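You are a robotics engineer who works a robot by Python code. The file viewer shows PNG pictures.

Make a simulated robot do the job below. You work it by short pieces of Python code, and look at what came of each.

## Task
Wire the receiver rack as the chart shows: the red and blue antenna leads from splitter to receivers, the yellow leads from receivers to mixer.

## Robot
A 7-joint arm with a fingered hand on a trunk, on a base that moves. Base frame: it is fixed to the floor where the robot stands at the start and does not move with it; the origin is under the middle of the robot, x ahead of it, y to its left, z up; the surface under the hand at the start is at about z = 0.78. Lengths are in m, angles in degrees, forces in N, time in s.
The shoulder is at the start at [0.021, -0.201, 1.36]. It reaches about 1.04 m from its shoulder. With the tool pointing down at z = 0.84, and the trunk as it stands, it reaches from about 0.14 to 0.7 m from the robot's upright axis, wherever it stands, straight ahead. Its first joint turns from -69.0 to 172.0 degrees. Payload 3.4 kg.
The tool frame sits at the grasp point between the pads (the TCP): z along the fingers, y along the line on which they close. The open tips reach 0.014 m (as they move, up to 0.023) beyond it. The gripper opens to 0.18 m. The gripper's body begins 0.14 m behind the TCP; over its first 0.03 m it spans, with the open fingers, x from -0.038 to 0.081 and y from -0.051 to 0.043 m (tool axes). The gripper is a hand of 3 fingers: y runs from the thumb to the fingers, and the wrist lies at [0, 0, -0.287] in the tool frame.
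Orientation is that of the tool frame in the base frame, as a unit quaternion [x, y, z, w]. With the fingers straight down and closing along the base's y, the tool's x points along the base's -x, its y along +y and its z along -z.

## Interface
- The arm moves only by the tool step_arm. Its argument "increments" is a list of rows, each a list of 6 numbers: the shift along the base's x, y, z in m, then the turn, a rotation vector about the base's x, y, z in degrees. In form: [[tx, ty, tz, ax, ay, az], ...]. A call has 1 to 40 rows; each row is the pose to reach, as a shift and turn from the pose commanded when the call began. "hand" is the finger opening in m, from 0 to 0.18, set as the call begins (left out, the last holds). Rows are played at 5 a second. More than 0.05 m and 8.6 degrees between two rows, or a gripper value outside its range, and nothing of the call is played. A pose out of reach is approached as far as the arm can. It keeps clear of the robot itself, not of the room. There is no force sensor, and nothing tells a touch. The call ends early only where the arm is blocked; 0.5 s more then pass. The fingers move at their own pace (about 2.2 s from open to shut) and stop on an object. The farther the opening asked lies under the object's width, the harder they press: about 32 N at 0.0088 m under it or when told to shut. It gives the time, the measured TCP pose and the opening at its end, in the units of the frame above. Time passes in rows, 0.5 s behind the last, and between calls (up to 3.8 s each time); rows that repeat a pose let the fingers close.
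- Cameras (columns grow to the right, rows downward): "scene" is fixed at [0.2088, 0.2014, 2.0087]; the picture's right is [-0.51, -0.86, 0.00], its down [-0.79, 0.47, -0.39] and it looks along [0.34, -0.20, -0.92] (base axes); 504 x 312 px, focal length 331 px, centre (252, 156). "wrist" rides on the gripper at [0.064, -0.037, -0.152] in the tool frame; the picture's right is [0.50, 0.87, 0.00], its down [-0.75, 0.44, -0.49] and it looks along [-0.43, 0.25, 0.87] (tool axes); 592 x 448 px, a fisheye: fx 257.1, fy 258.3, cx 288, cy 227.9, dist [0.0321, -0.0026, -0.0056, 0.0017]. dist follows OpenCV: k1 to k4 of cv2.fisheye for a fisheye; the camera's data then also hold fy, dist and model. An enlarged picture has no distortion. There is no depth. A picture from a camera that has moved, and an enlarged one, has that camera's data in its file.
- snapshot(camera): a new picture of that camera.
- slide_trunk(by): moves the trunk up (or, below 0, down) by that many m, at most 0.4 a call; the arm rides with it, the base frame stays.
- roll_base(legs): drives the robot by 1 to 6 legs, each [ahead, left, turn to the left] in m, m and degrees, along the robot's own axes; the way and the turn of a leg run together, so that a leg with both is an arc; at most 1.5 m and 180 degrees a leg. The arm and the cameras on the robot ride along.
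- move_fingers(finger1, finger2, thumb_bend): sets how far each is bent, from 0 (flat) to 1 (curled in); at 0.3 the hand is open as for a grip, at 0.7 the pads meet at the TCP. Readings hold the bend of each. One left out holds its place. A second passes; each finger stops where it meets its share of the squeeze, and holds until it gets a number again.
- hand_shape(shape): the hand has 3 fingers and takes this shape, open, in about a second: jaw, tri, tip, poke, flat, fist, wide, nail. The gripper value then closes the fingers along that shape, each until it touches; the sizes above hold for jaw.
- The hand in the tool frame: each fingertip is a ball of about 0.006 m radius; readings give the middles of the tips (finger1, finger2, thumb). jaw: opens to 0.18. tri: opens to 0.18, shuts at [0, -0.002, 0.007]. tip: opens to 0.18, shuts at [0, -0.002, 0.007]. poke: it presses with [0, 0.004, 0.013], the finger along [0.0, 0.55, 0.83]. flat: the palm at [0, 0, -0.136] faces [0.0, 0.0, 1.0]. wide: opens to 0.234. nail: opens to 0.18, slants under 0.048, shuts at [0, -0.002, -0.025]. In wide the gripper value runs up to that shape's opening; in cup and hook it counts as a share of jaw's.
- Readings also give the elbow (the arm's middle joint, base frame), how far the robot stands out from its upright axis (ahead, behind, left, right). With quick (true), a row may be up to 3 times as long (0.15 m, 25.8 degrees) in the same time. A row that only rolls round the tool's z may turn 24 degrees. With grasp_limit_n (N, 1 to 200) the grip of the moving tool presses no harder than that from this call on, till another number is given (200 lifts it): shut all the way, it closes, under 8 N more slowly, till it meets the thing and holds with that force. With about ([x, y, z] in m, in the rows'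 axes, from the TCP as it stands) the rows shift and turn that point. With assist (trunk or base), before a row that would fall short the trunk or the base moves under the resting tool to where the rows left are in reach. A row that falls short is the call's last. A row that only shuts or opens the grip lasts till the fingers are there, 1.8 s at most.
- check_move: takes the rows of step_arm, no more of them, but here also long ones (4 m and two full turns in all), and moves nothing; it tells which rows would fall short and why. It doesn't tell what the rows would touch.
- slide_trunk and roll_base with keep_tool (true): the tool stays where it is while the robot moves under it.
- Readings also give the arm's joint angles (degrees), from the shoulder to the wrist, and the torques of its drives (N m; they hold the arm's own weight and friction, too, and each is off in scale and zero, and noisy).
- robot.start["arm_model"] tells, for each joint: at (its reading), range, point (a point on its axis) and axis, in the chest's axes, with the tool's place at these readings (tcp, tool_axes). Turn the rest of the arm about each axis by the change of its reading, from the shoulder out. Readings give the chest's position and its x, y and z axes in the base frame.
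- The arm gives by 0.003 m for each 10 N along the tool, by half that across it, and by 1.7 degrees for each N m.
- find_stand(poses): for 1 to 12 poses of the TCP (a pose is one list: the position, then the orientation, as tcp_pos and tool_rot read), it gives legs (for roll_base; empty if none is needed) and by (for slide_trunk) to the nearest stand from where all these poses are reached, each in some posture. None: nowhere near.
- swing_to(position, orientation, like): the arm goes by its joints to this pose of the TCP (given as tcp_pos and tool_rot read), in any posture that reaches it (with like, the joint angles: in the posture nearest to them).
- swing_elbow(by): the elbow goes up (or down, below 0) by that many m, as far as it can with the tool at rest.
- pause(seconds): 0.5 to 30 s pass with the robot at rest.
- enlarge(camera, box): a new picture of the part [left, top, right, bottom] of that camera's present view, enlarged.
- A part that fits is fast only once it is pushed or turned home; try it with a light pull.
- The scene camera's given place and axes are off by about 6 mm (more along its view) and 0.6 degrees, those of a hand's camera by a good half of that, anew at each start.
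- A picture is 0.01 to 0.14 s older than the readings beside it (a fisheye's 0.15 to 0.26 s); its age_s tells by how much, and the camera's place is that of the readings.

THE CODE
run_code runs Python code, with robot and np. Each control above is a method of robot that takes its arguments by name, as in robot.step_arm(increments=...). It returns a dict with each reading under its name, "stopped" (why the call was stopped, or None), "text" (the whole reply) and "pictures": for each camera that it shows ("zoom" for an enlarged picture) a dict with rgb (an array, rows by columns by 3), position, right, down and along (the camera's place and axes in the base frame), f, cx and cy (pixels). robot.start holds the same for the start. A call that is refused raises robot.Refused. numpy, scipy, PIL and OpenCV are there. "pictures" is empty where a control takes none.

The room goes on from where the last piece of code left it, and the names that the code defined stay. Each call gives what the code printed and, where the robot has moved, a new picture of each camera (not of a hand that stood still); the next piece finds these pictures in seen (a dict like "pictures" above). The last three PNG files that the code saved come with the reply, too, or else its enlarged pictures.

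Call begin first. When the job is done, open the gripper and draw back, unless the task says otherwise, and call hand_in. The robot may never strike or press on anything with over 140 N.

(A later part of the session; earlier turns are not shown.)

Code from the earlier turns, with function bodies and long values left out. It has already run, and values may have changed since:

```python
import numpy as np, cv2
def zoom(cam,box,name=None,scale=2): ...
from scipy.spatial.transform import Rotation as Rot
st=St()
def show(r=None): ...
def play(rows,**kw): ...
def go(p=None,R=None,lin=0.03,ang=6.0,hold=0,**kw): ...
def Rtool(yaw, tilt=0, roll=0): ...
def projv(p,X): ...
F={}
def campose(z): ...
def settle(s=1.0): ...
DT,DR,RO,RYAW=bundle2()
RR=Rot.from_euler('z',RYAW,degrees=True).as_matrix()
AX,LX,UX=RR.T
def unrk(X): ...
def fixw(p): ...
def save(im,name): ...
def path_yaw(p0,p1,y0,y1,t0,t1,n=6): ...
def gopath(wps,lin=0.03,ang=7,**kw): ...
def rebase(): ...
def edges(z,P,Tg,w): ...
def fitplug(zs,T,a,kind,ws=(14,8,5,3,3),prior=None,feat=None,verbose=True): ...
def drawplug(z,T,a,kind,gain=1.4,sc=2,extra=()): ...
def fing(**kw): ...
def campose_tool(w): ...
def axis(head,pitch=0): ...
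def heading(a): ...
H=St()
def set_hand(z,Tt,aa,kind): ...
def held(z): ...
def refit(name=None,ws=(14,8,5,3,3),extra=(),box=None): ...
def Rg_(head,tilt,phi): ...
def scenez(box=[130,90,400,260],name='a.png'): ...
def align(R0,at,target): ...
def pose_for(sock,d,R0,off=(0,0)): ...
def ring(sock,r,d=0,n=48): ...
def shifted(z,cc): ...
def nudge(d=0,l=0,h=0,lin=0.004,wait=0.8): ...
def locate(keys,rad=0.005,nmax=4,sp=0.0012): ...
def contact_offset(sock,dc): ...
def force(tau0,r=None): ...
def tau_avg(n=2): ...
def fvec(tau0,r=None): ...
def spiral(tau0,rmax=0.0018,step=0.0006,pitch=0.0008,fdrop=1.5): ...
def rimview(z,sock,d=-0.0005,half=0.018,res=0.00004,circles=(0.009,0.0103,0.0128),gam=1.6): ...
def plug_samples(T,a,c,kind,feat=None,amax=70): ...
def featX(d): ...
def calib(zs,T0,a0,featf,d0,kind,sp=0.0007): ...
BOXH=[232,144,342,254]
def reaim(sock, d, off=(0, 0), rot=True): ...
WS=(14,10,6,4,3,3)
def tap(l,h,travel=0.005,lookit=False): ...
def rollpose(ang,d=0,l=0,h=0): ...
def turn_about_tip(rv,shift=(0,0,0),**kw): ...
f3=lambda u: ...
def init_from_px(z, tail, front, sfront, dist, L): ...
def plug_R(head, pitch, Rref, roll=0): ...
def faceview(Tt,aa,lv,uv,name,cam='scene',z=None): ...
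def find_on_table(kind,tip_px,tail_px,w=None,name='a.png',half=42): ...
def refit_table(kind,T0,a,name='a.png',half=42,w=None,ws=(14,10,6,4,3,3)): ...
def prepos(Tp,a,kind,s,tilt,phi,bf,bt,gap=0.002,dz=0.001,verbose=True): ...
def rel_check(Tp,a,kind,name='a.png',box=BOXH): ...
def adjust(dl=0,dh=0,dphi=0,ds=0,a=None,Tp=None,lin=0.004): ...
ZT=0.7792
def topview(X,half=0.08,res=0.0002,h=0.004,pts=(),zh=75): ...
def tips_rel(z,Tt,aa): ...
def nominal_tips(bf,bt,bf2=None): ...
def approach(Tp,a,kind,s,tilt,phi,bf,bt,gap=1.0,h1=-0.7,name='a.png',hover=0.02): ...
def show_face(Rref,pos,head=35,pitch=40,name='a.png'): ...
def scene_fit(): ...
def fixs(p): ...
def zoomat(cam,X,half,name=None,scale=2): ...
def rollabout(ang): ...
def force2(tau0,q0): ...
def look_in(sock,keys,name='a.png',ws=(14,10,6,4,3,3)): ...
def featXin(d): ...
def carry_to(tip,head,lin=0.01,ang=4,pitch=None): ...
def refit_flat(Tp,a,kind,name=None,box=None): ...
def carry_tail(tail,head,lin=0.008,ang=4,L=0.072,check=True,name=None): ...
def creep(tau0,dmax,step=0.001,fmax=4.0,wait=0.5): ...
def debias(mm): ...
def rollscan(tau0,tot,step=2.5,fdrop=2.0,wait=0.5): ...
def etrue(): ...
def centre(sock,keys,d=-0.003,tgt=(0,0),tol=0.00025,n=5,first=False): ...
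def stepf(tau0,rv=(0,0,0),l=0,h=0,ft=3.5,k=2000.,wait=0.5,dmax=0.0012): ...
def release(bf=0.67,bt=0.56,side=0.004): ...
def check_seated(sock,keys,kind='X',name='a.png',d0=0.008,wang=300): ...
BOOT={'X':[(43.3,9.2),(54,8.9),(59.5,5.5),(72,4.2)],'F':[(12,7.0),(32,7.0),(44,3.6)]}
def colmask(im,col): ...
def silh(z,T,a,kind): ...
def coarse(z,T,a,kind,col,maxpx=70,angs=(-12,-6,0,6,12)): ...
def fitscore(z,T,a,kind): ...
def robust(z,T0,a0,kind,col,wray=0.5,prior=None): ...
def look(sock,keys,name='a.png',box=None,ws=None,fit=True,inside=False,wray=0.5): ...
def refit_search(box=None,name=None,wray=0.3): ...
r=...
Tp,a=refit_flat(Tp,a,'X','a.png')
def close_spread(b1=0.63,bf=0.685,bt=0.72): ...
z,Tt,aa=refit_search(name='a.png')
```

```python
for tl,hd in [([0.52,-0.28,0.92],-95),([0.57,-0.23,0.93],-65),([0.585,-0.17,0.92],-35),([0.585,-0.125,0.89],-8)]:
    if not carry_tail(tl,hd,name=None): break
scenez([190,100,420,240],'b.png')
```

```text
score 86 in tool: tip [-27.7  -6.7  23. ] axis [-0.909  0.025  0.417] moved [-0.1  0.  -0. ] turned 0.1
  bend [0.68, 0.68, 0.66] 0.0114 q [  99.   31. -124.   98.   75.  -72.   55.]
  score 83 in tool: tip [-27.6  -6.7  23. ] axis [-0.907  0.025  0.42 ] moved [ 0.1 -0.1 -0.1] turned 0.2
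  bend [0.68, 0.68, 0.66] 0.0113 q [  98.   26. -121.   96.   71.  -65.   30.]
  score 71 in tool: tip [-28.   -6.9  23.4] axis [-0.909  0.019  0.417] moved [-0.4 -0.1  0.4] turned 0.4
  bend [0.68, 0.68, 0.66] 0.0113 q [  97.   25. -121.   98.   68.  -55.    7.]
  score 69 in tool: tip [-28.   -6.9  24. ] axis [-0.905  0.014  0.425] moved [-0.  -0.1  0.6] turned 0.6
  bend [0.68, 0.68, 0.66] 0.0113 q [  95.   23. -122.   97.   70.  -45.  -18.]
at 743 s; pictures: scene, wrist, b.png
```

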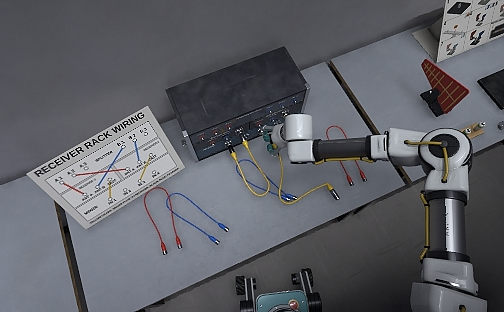

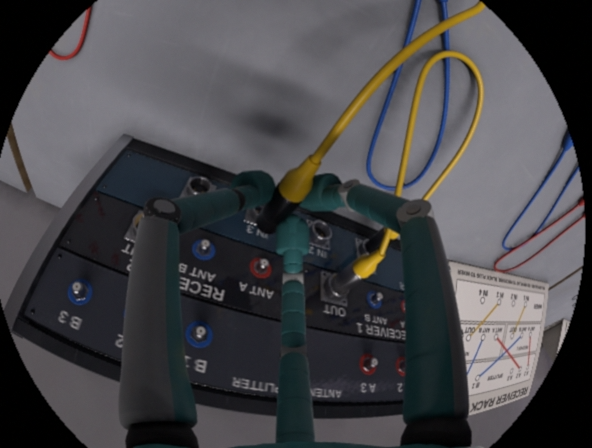

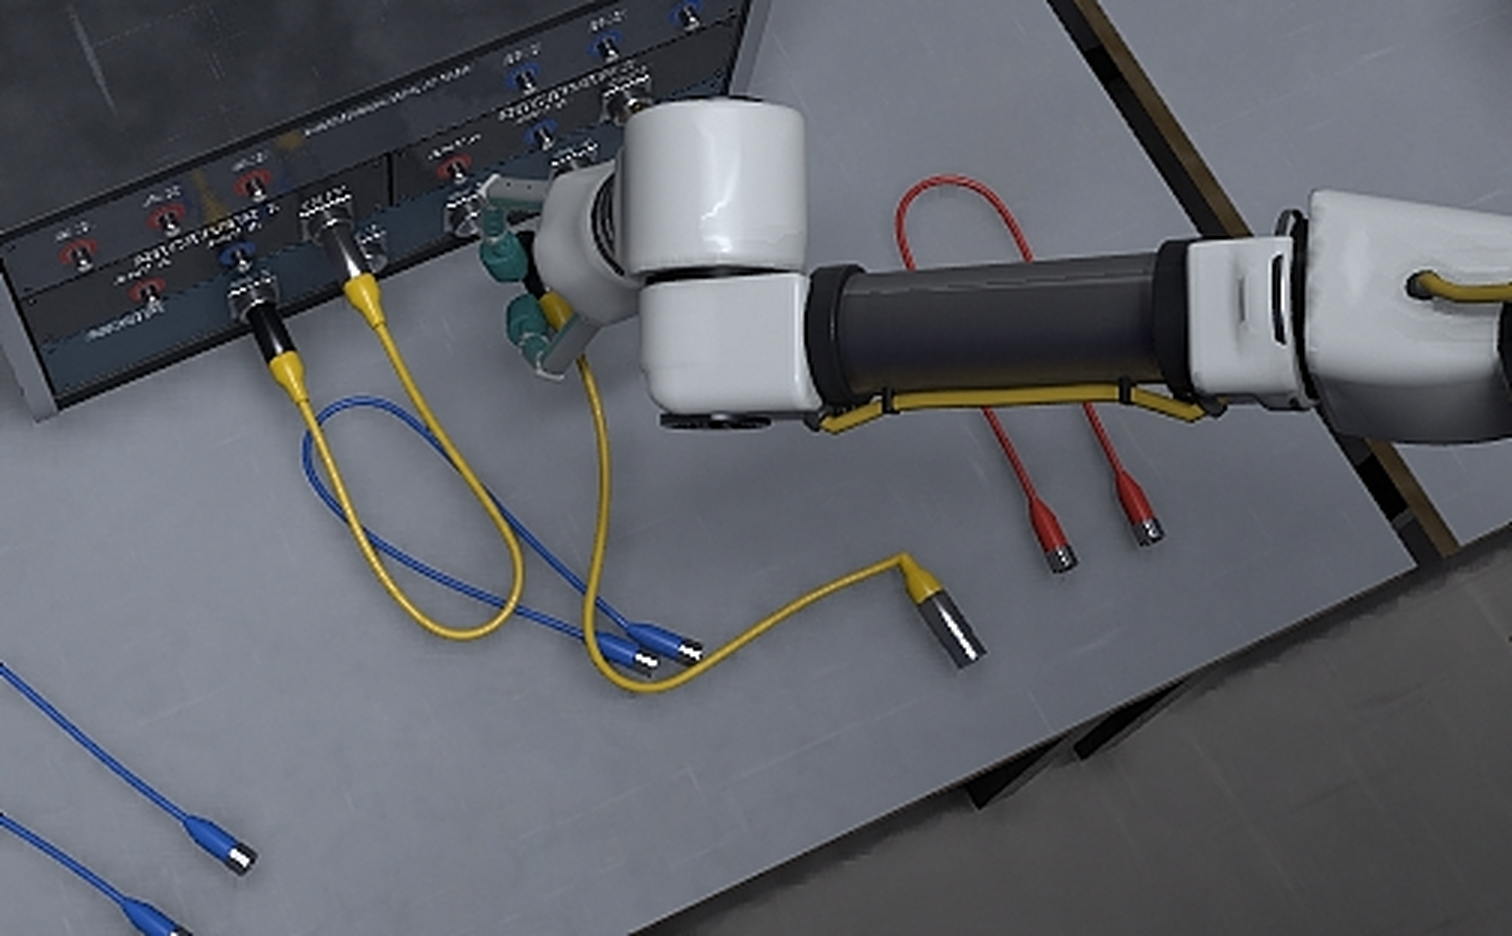

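```python
def pose_tilt(sock,d,pitch,off=(0,0),R0=None):
    R=align(R0 or st.R,H.at,axis(RYAW,pitch)); return F[sock]+AX*d+LX*off[0]+UX*off[1]-R.apply(H.Tt),R
def aim(sock,keys,pitch,d,tgt,tol=0.0006,n=3):
    look(sock,keys,None)
    dR=align(Rot.identity(),RR@H.al,axis(RYAW,pitch)); rv=np.degrees(dR.as_rotvec())
    if np.linalg.norm(rv)>0.8: turn_about_tip(rv,ang=3); settle(0.6); look(sock,keys,None)
    for i in range(n):
        e=etrue(); dl,dh=tgt[0]-e[1],tgt[1]-e[2]
        if np.hypot(dl,dh)<tol and abs(e[0]-d)<0.0015: break
        k=1.0 if i==0 else 0.7
        p=st.p+RR@np.array([d-e[0],dl*k,dh*k]); q=p-AX*0.003
        play([(q,st.R),(q,st.R),(p-AX*0.0015,st.R),(p,st.R)]); settle(0.8); look(sock,keys,None)
import io,contextlib
_locate=locate
def locate(keys,**kw):
    with contextlib.redirect_stdout(io.StringIO()) as s: cc=_locate(keys,**kw)
    t=s.getvalue(); H.loc=t
    if t.count(':')<3: print(t,end='')
    return cc
K3=['R2A','R2B','B1','R1B','A3','B2']
H.bias=1.5
p,R=pose_tilt('IN3',-0.035,10); gopath([(p,R)],lin=0.012,ang=4); settle(0.6); rebase()
p,R=pose_tilt('IN3',-0.010,10,(0,0.002)); go(p,R,lin=0.008); settle(0.8)
aim('IN3',K3,10,-0.005,(0,0.002)); tau0=tau_avg()
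creep(tau0,0.010,fmax=2.0); look('IN3',K3); print(fvec(tau0).round(1),H.loc); show()
```

```text
true (d,l,h) [-8.93 -1.43  2.37] yaw -0.2 pitch 8.2 | shift [-0.56 -0.39 -0.24] turn 1.8 score 65
  true (d,l,h) [-8.58 -0.25  2.72] yaw 0.2 pitch 9.7 | shift [ 0.04  0.01 -0.11] turn 0.2 score 65
  true (d,l,h) [-4.64  0.78  1.74] yaw 0.3 pitch 9.6 | shift [ 0.05  0.01 -0.06] turn 0.1 score 69
  true (d,l,h) [-5.11 -1.01  2.26] yaw 0.3 pitch 9.6 | shift [-0.1   0.01  0.06] turn 0.0 score 69
  true (d,l,h) [-5.95 -0.    1.84] yaw 0.3 pitch 9.5 | shift [ 0.17  0.02 -0.12] turn 0.1 score 67
  creep F [0.1, 0.0, 0.1, -0.0, -0.0, 0.8, 1.9, 2.9]
  true (d,l,h) [ 0.28 -0.16  1.86] yaw -0.1 pitch 10.4 | shift [-0.77 -0.56  0.34] turn 1.0 score 69
[ 4.   0.7 -1.1]   cam corr (d,l,h) [-0.19  0.01  0.25] {'R2A': 0.09, 'R2B': 0.12, 'A3': 0.16, 'B2': 0.07}

t 764.0 pos [ 0.6679 -0.1215  0.8299] dp [-1.3551  0.7362  0.8327] drot [-0.04 -0.11 -0.  ] gap 0.0114 stop None 
  q [78.8, 24.2, -120.5, 89.5, 30.9, -36.5, -1.2] tau [22.86, -1.01, 8.16, -0.22, -1.23, 0.28, 0.04]
at 764 s; pictures: scene, wrist, a.png
```

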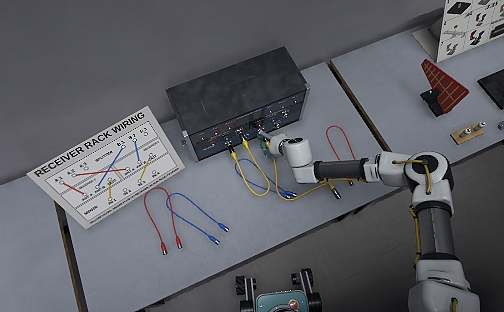

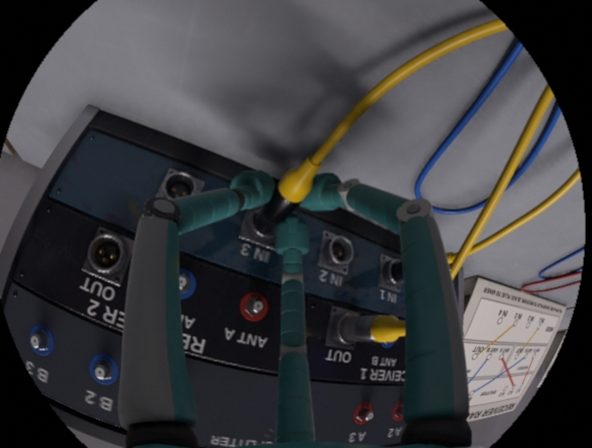

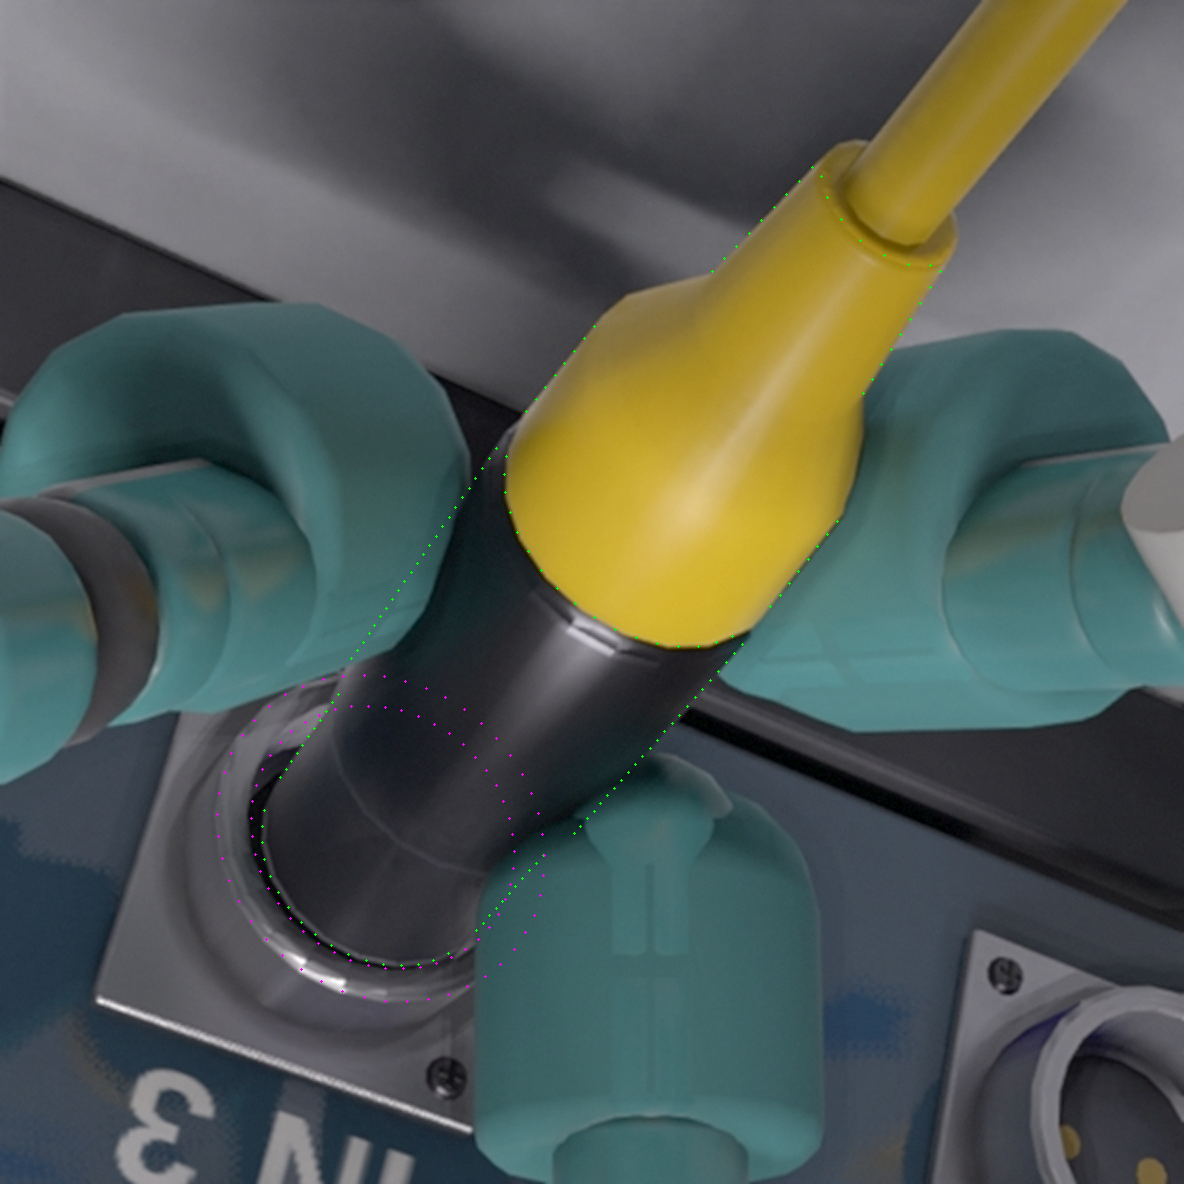

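```python
tot=0
for i in range(3):
    dd,f=stepf(tau0,h=-0.0009); tot+=dd; print('down',round(tot*1000,1),round(f,1),fvec(tau0).round(1))
look('IN3',K3,None,inside=True)
for i in range(4):
    dd,f=stepf(tau0,rv=LX*2.5); tot+=dd; print('level',round(tot*1000,1),round(f,1),fvec(tau0).round(1))
look('IN3',K3,inside=True)
```

```text
down 0.3 3.9 [ 8.6  0.5 -3.8]
down 0.1 3.0 [ 6.9  0.8 -3.3]
down 0.4 3.7 [ 6.   0.7 -1.9]
  true (d,l,h) [-0.16 -0.21  1.99] yaw -2.6 pitch 14.1 | shift [-0.64  0.2   2.46] turn 4.6 score 53
level 0.3 3.0 [ 3.6  1.1 -0.9]
level 0.5 4.2 [ 9.1  1.1 -4.9]
level 0.2 3.7 [ 7.   0.9 -3.8]
level 0.1 4.1 [ 8.2  0.8 -5. ]
  cam corr (d,l,h) [ 1.74 -1.36  1.22] {'R2A': 0.07, 'R2B': 0.06}
  true (d,l,h) [ 0.74 -0.19  2.59] yaw -1.4 pitch 4.8 | shift [-0.87  0.09  1.22] turn 1.5 score 52
at 772 s; pictures: scene, wrist, a.png
```

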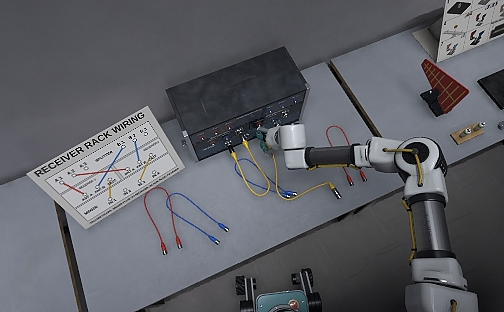

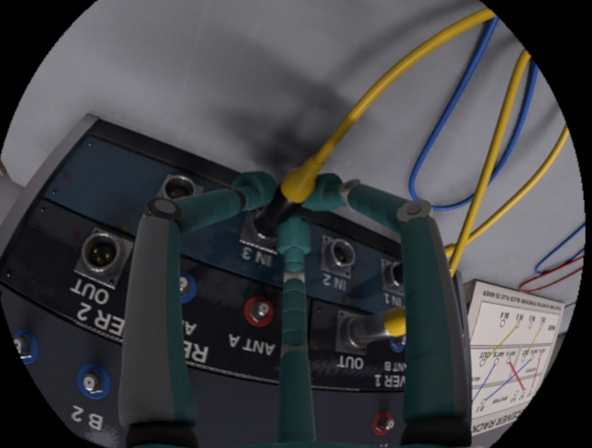

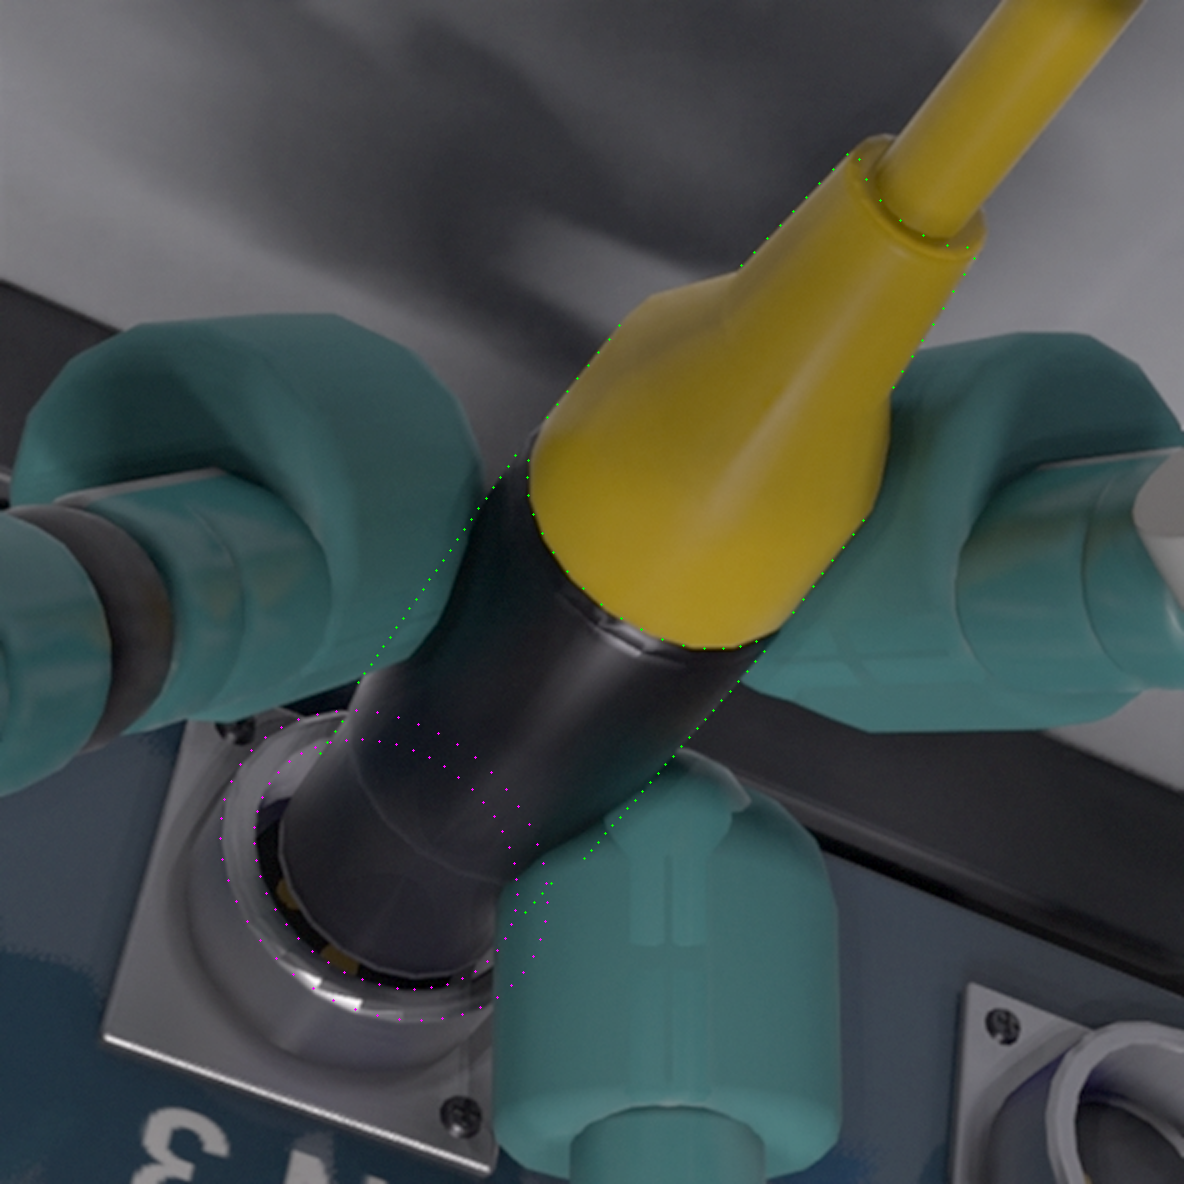

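```python
look('IN3',K3+['B3','R1A'],wray=0.1); print(H.loc); contact_offset('IN3',0.0); print(H.Tt,H.at)
```

```text
cam corr (d,l,h) [ 1.74 -1.35  1.22] {'R2A': 0.07, 'R2B': 0.06}
  true (d,l,h) [ 1.06 -0.34  3.15] yaw -1.7 pitch 5.8 | shift [ 0.31 -0.15  0.56] turn 1.0 score 57
  cam corr (d,l,h) [ 1.74 -1.35  1.22] {'R2A': 0.07, 'R2B': 0.06}

  if touching: (d,l,h) [ 0.   -0.62  3.86] ray shift 0.20 mm
[-0.0283 -0.0072  0.0191] [-0.9318 -0.0096  0.3628]
at 772 s; pictures: a.png
```

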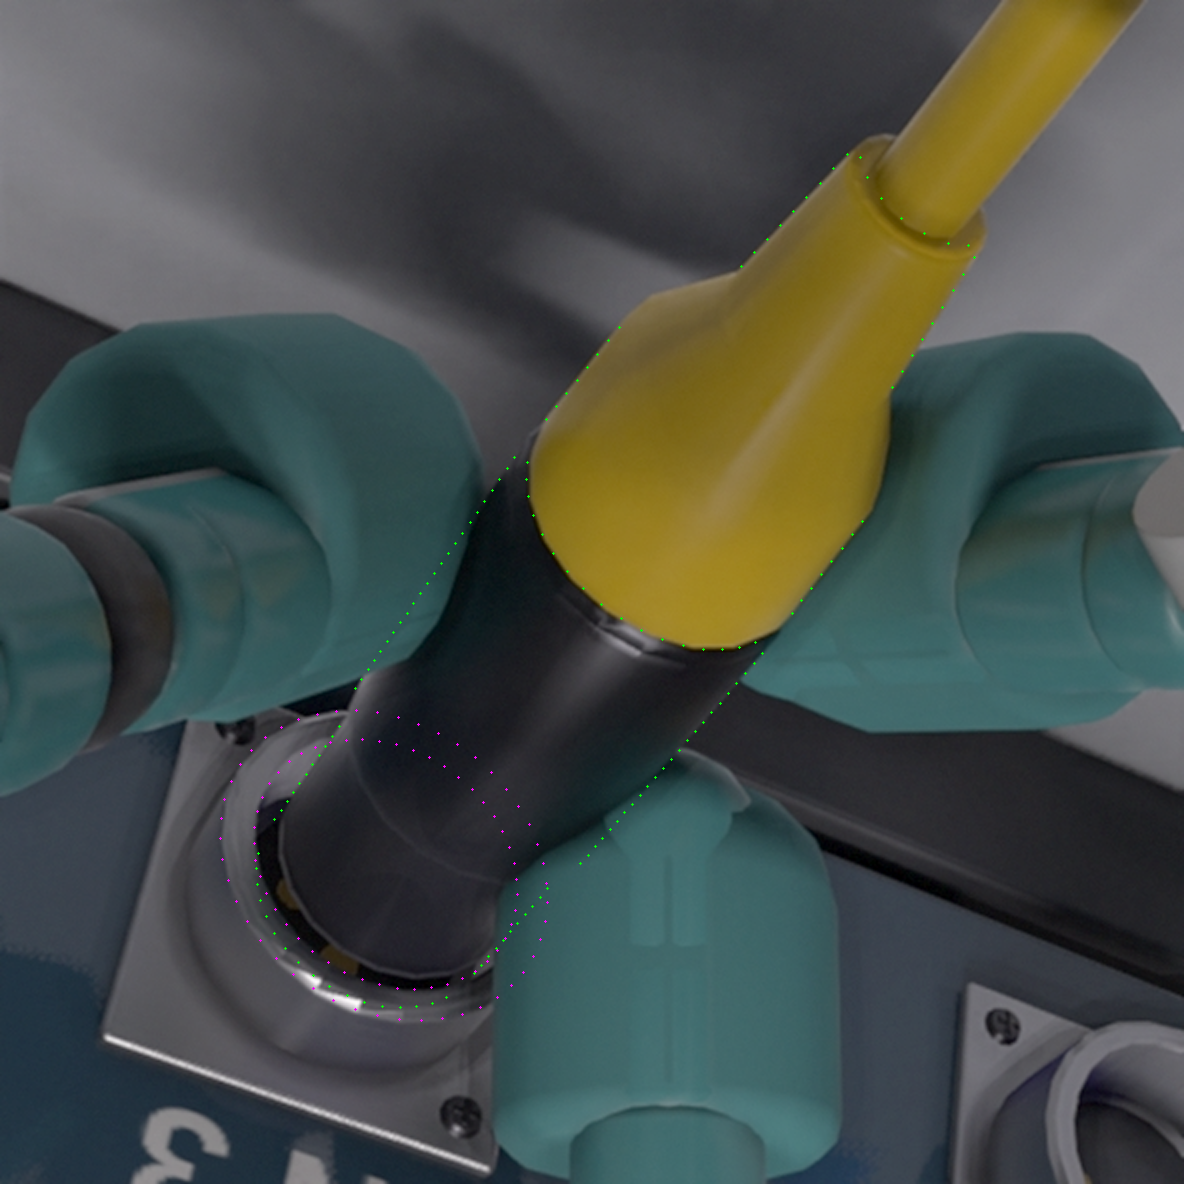

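```python
def set_tool(Tt,at):
    z=H.z; p,R=campose_tool(z); set_hand(z,p+R.apply(Tt),R.apply(at)/np.linalg.norm(at),H.kind)
set_tool(np.array([-0.0277,-0.0058,0.0238]),np.array([-0.905,0.014,0.425]))
look('IN3',K3+['B3','R1A'],wray=1.0); contact_offset('IN3',0.0); print(H.Tt,H.at)
save(rimview(H.z,'IN3',d=0),'b.png')
```

```text
cam corr (d,l,h) [ 1.74 -1.36  1.22] {'R2A': 0.07, 'R2B': 0.06}
  true (d,l,h) [ 0.96  0.7  -0.09] yaw -0.5 pitch 1.9 | shift [-1.72 -0.87  1.03] turn 0.5 score 66
  if touching: (d,l,h) [0.   0.44 0.57] ray shift 0.31 mm
[-0.0267 -0.0066  0.022 ] [-0.9044  0.0055  0.4267]
at 772 s; pictures: a.png, b.png
```

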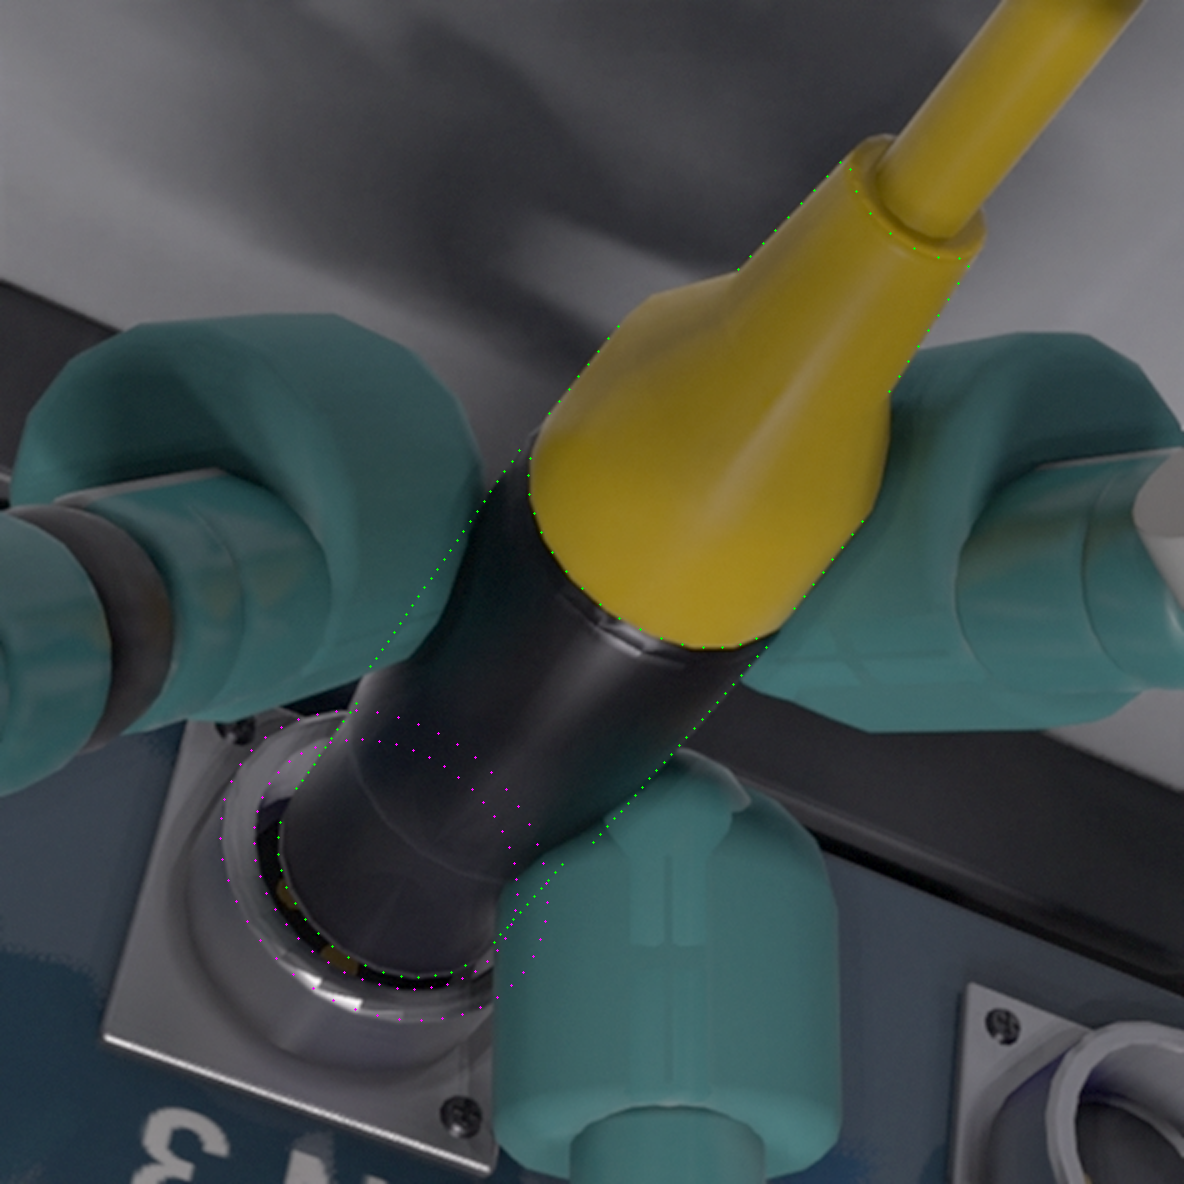

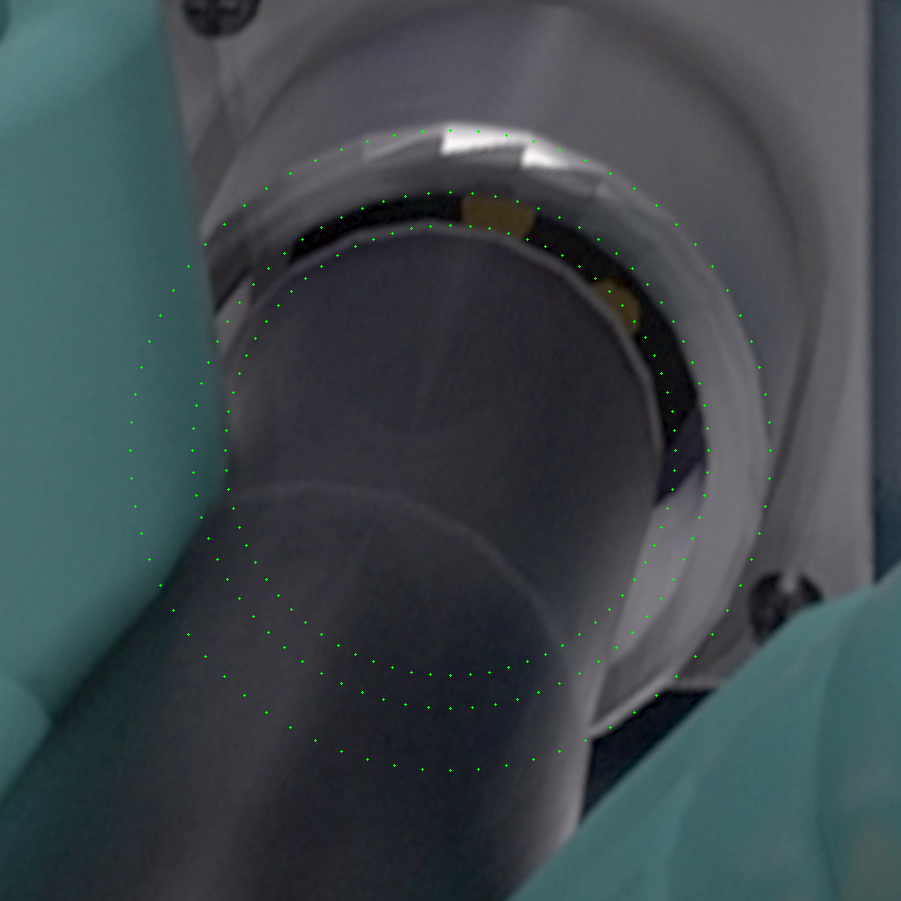

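```python
tot=0
for l,h,rv in [(-0.0006,0,0),(-0.0006,-0.0003,0),(-0.0005,-0.0003,1.5),(0,-0.0005,1.0)]:
    dd,f=stepf(tau0,rv=LX*rv,l=l,h=h); tot+=dd; print(round(tot*1000,1),round(f,1),fvec(tau0).round(1))
    if f<1.5: break
look('IN3',K3+['B3','R1A'],wray=1.0); contact_offset('IN3',0.0)
save(rimview(H.z,'IN3',d=0),'b.png')
```

```text
-0.3 5.4 [ 9.9  1.2 -5.6]
-1.3 3.6 [ 9.5 -0.3 -6.4]
-1.3 1.7 [ 6.  -0.3 -4.8]
-0.4 3.4 [ 8.1 -0.1 -5.6]
  cam corr (d,l,h) [0.01 0.29 0.4 ] {'R2A': 0.02, 'R2B': 0.02}
  true (d,l,h) [ 0.01 -1.79 -0.08] yaw -3.1 pitch 0.0 | shift [-0.28 -1.24  0.59] turn 2.8 score 66
  if touching: (d,l,h) [ 0.   -1.79 -0.07] ray shift 1.48 mm
at 777 s; pictures: scene, wrist, a.png, b.png
```

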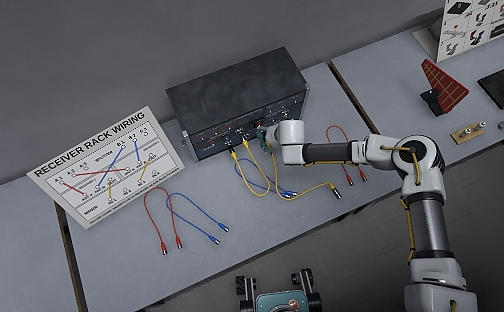

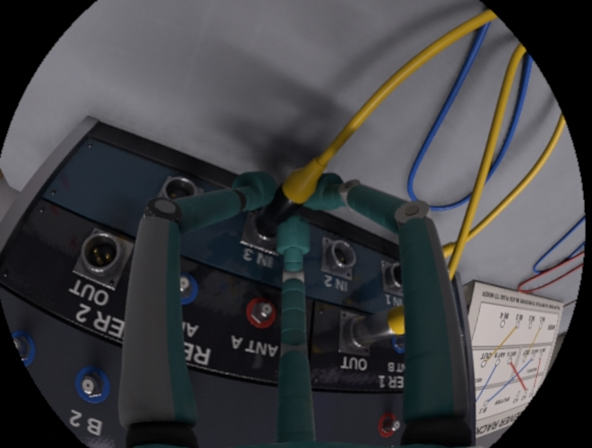

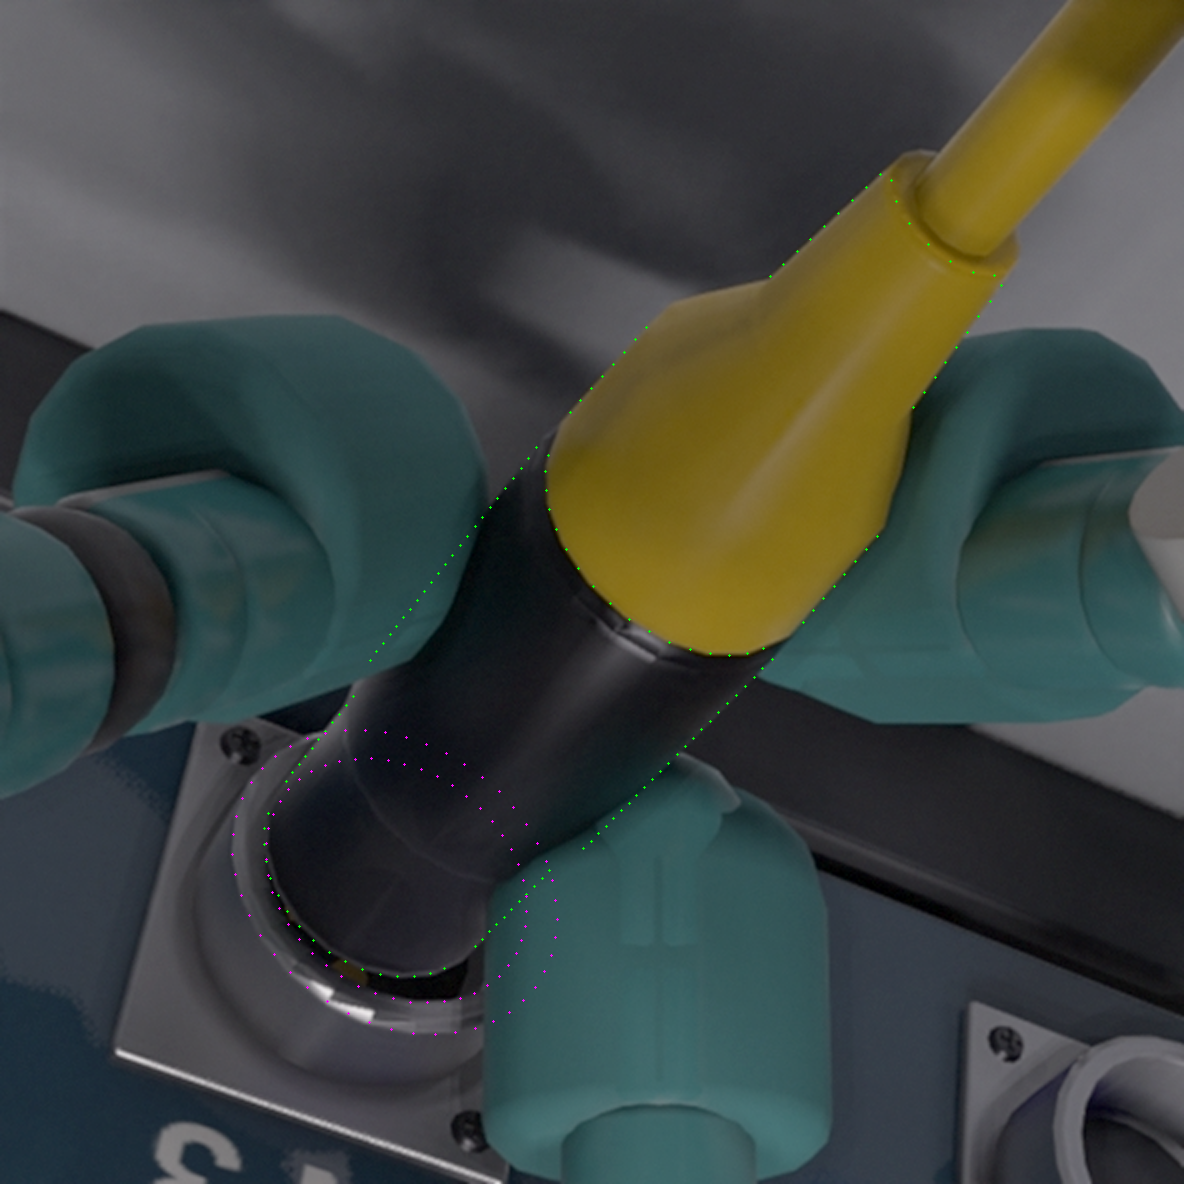

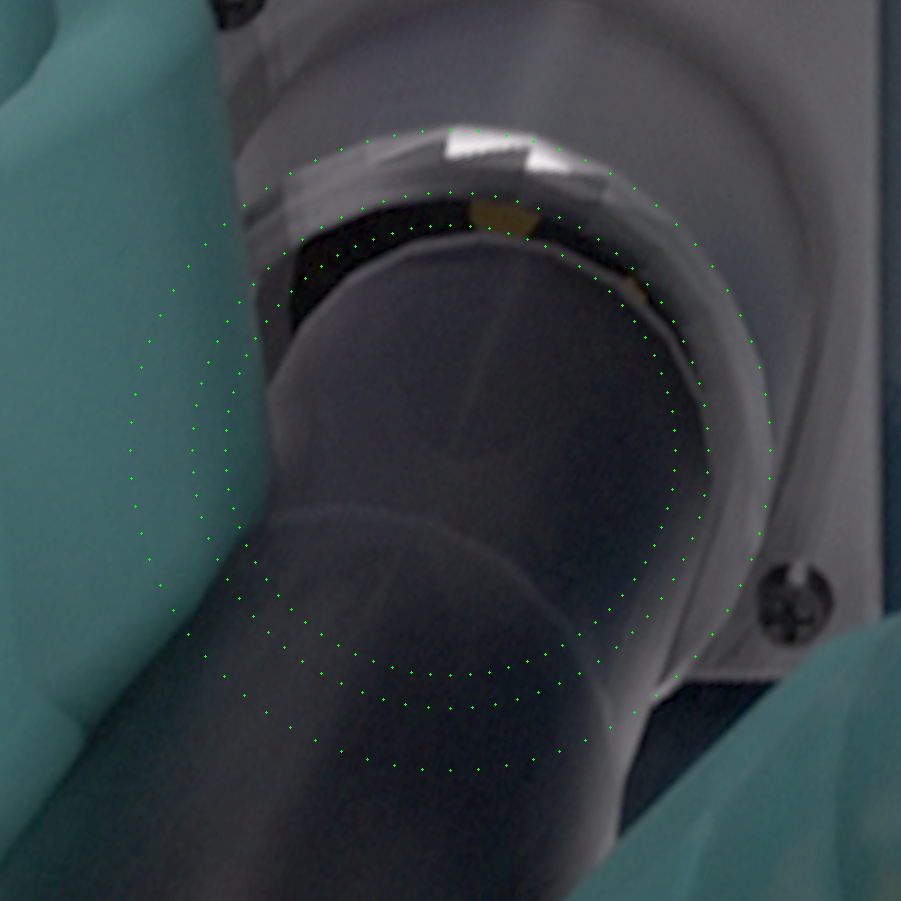

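```python
nudge(d=-0.008); K3=['R2A','R2B','B1','B2','A3','B3','R1B']
look('IN3',K3,None,wray=0.3)
aim('IN3',K3,15,-0.005,(0,0.0014),tol=0.0005); tau0=tau_avg()
creep(tau0,0.010,fmax=1.8); look('IN3',K3,wray=1.0); print(fvec(tau0).round(1),H.Tt,H.at)
save(rimview(H.z,'IN3',d=0),'b.png')
```

```text
true (d,l,h) [-6.82 -2.85 -0.7 ] yaw -3.3 pitch -2.0 | shift [-0.43 -0.65 -0.05] turn 2.1 score 68
  true (d,l,h) [-6.77 -2.84 -0.73] yaw -3.3 pitch -2.0 | shift [ 0.05  0.01 -0.03] turn 0.0 score 68
  true (d,l,h) [-8.47 -3.64 -1.29] yaw -0.6 pitch 13.1 | shift [ 0.28 -0.23 -0.55] turn 1.5 score 62
  cam corr (d,l,h) [-0.24 -0.44 -0.43] {'R2A': 0.03, 'B2': 0.02}
  true (d,l,h) [-4.4  -0.    1.79] yaw -0.6 pitch 13.1 | shift [ 0.18 -0.02 -0.08] turn 0.1 score 69
  creep F [-0.2, -0.1, 0.2, 1.3, 2.3]
  true (d,l,h) [-0.85 -0.6   1.64] yaw -1.0 pitch 13.0 | shift [-0.26 -0.1  -0.08] turn 0.4 score 70
[ 4.8 -0.1 -1.8] [-0.0261 -0.0088  0.0217] [-0.8827 -0.07    0.4647]
at 790 s; pictures: scene, wrist, a.png, b.png
```

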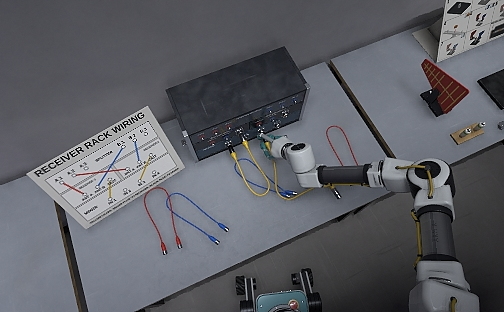

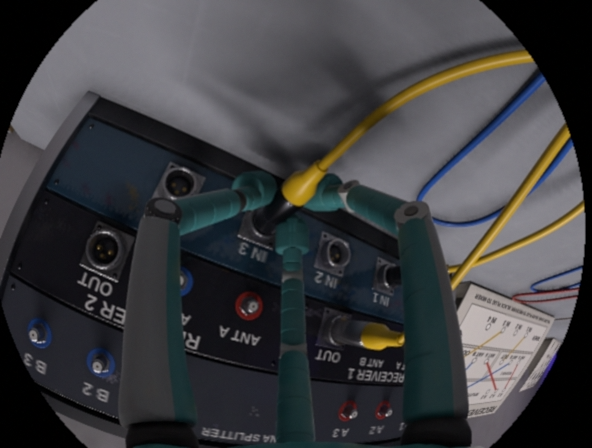

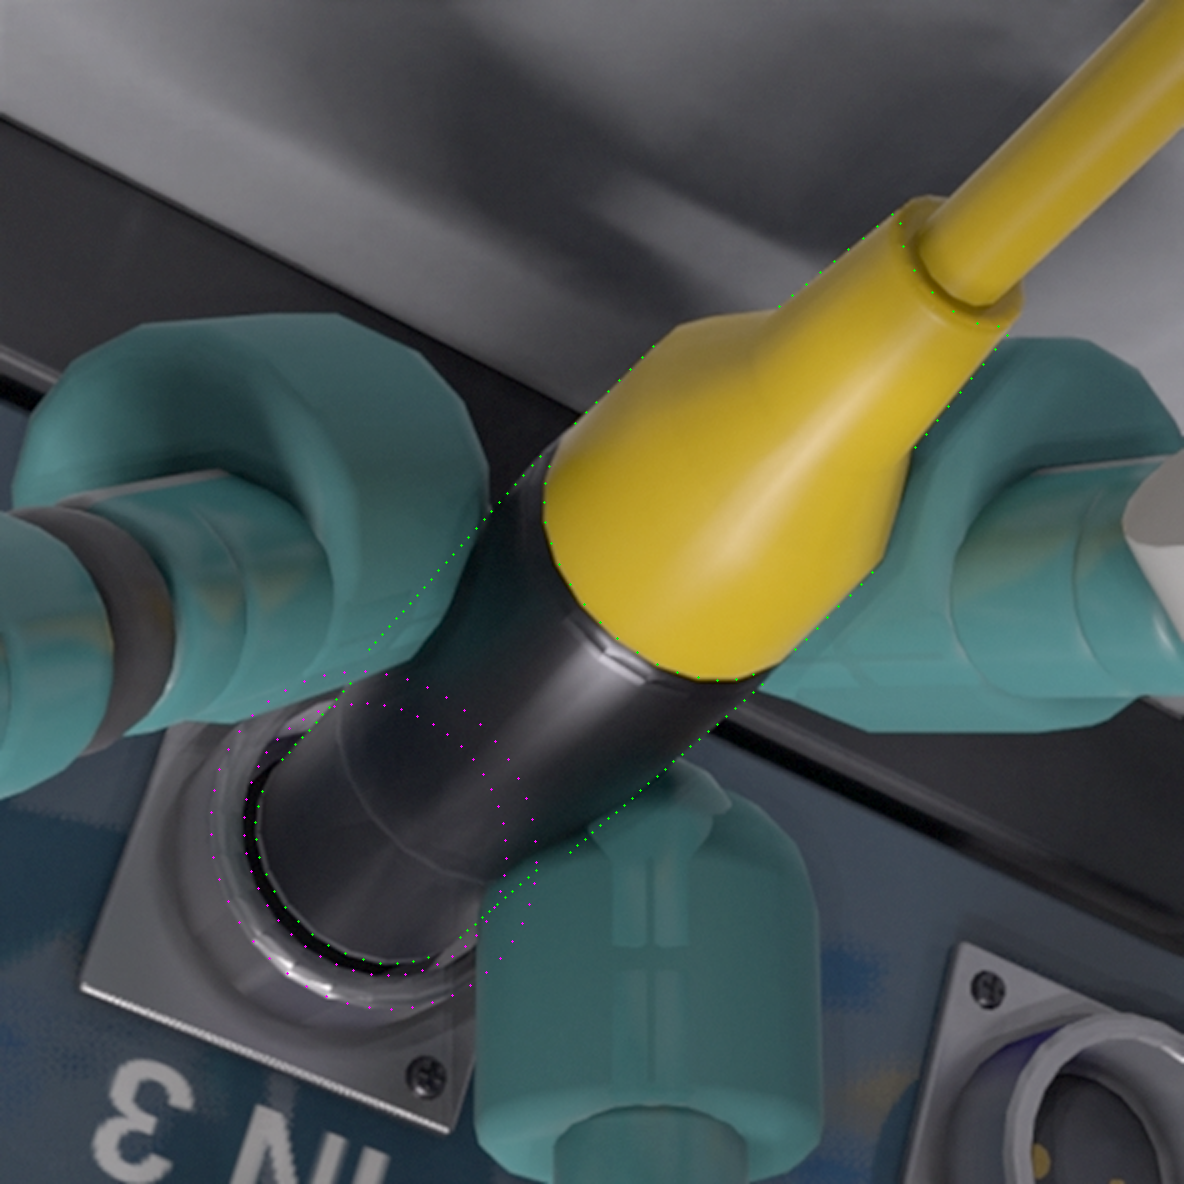

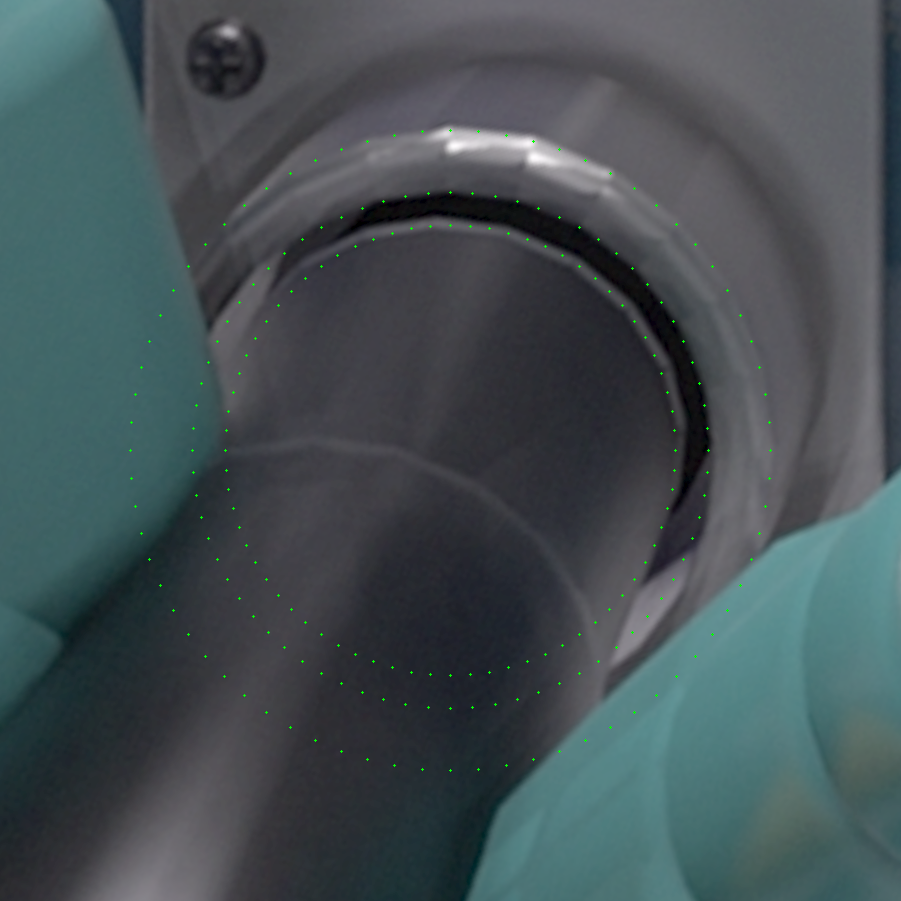

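```python
tot=0
for l,h in [(0.0007,-0.0008),(-0.0008,-0.0008),(0.0006,-0.0008),(-0.0003,-0.0004)]:
    dd,f=stepf(tau0,l=l,h=h,ft=3.0); tot+=dd; print('down',round(tot*1000,1),round(f,1),fvec(tau0).round(1))
look('IN3',K3,wray=1.0)
for i in range(3):
    dd,f=stepf(tau0,rv=LX*2.5,ft=3.5); tot+=dd; print('level',round(tot*1000,1),round(f,1),fvec(tau0).round(1))
look('IN3',K3,wray=1.0); save(rimview(H.z,'IN3',d=0),'b.png')
```

```text
down 0.3 2.4 [ 4.5  0.3 -1.6]
down 0.7 2.5 [ 4.   0.1 -1.1]
down 0.9 -0.7 [ 2.4  1.2 -2.2]
down 2.1 0.4 [ 5.8  0.4 -3.9]
  cam corr (d,l,h) [0.04 0.39 1.02] {'R2A': 0.09, 'B2': 0.11}
  true (d,l,h) [ 1.43 -0.02  0.8 ] yaw -1.2 pitch 15.6 | shift [ 0.06 -0.18  1.18] turn 2.7 score 72
level 3.3 3.5 [ 8.1  0.9 -3.6]
level 3.3 4.1 [ 9.9  0.5 -4.7]
level 3.0 2.6 [ 8.7  0.9 -5.5]
  cam corr (d,l,h) [0.78 1.07 0.96] {'R2A': 0.06, 'A3': 0.06}
  true (d,l,h) [ 2.1  -0.61  0.98] yaw -1.0 pitch 8.2 | shift [-0.51 -0.35 -0.  ] turn 0.5 score 68
at 797 s; pictures: scene, wrist, a.png, b.png
```

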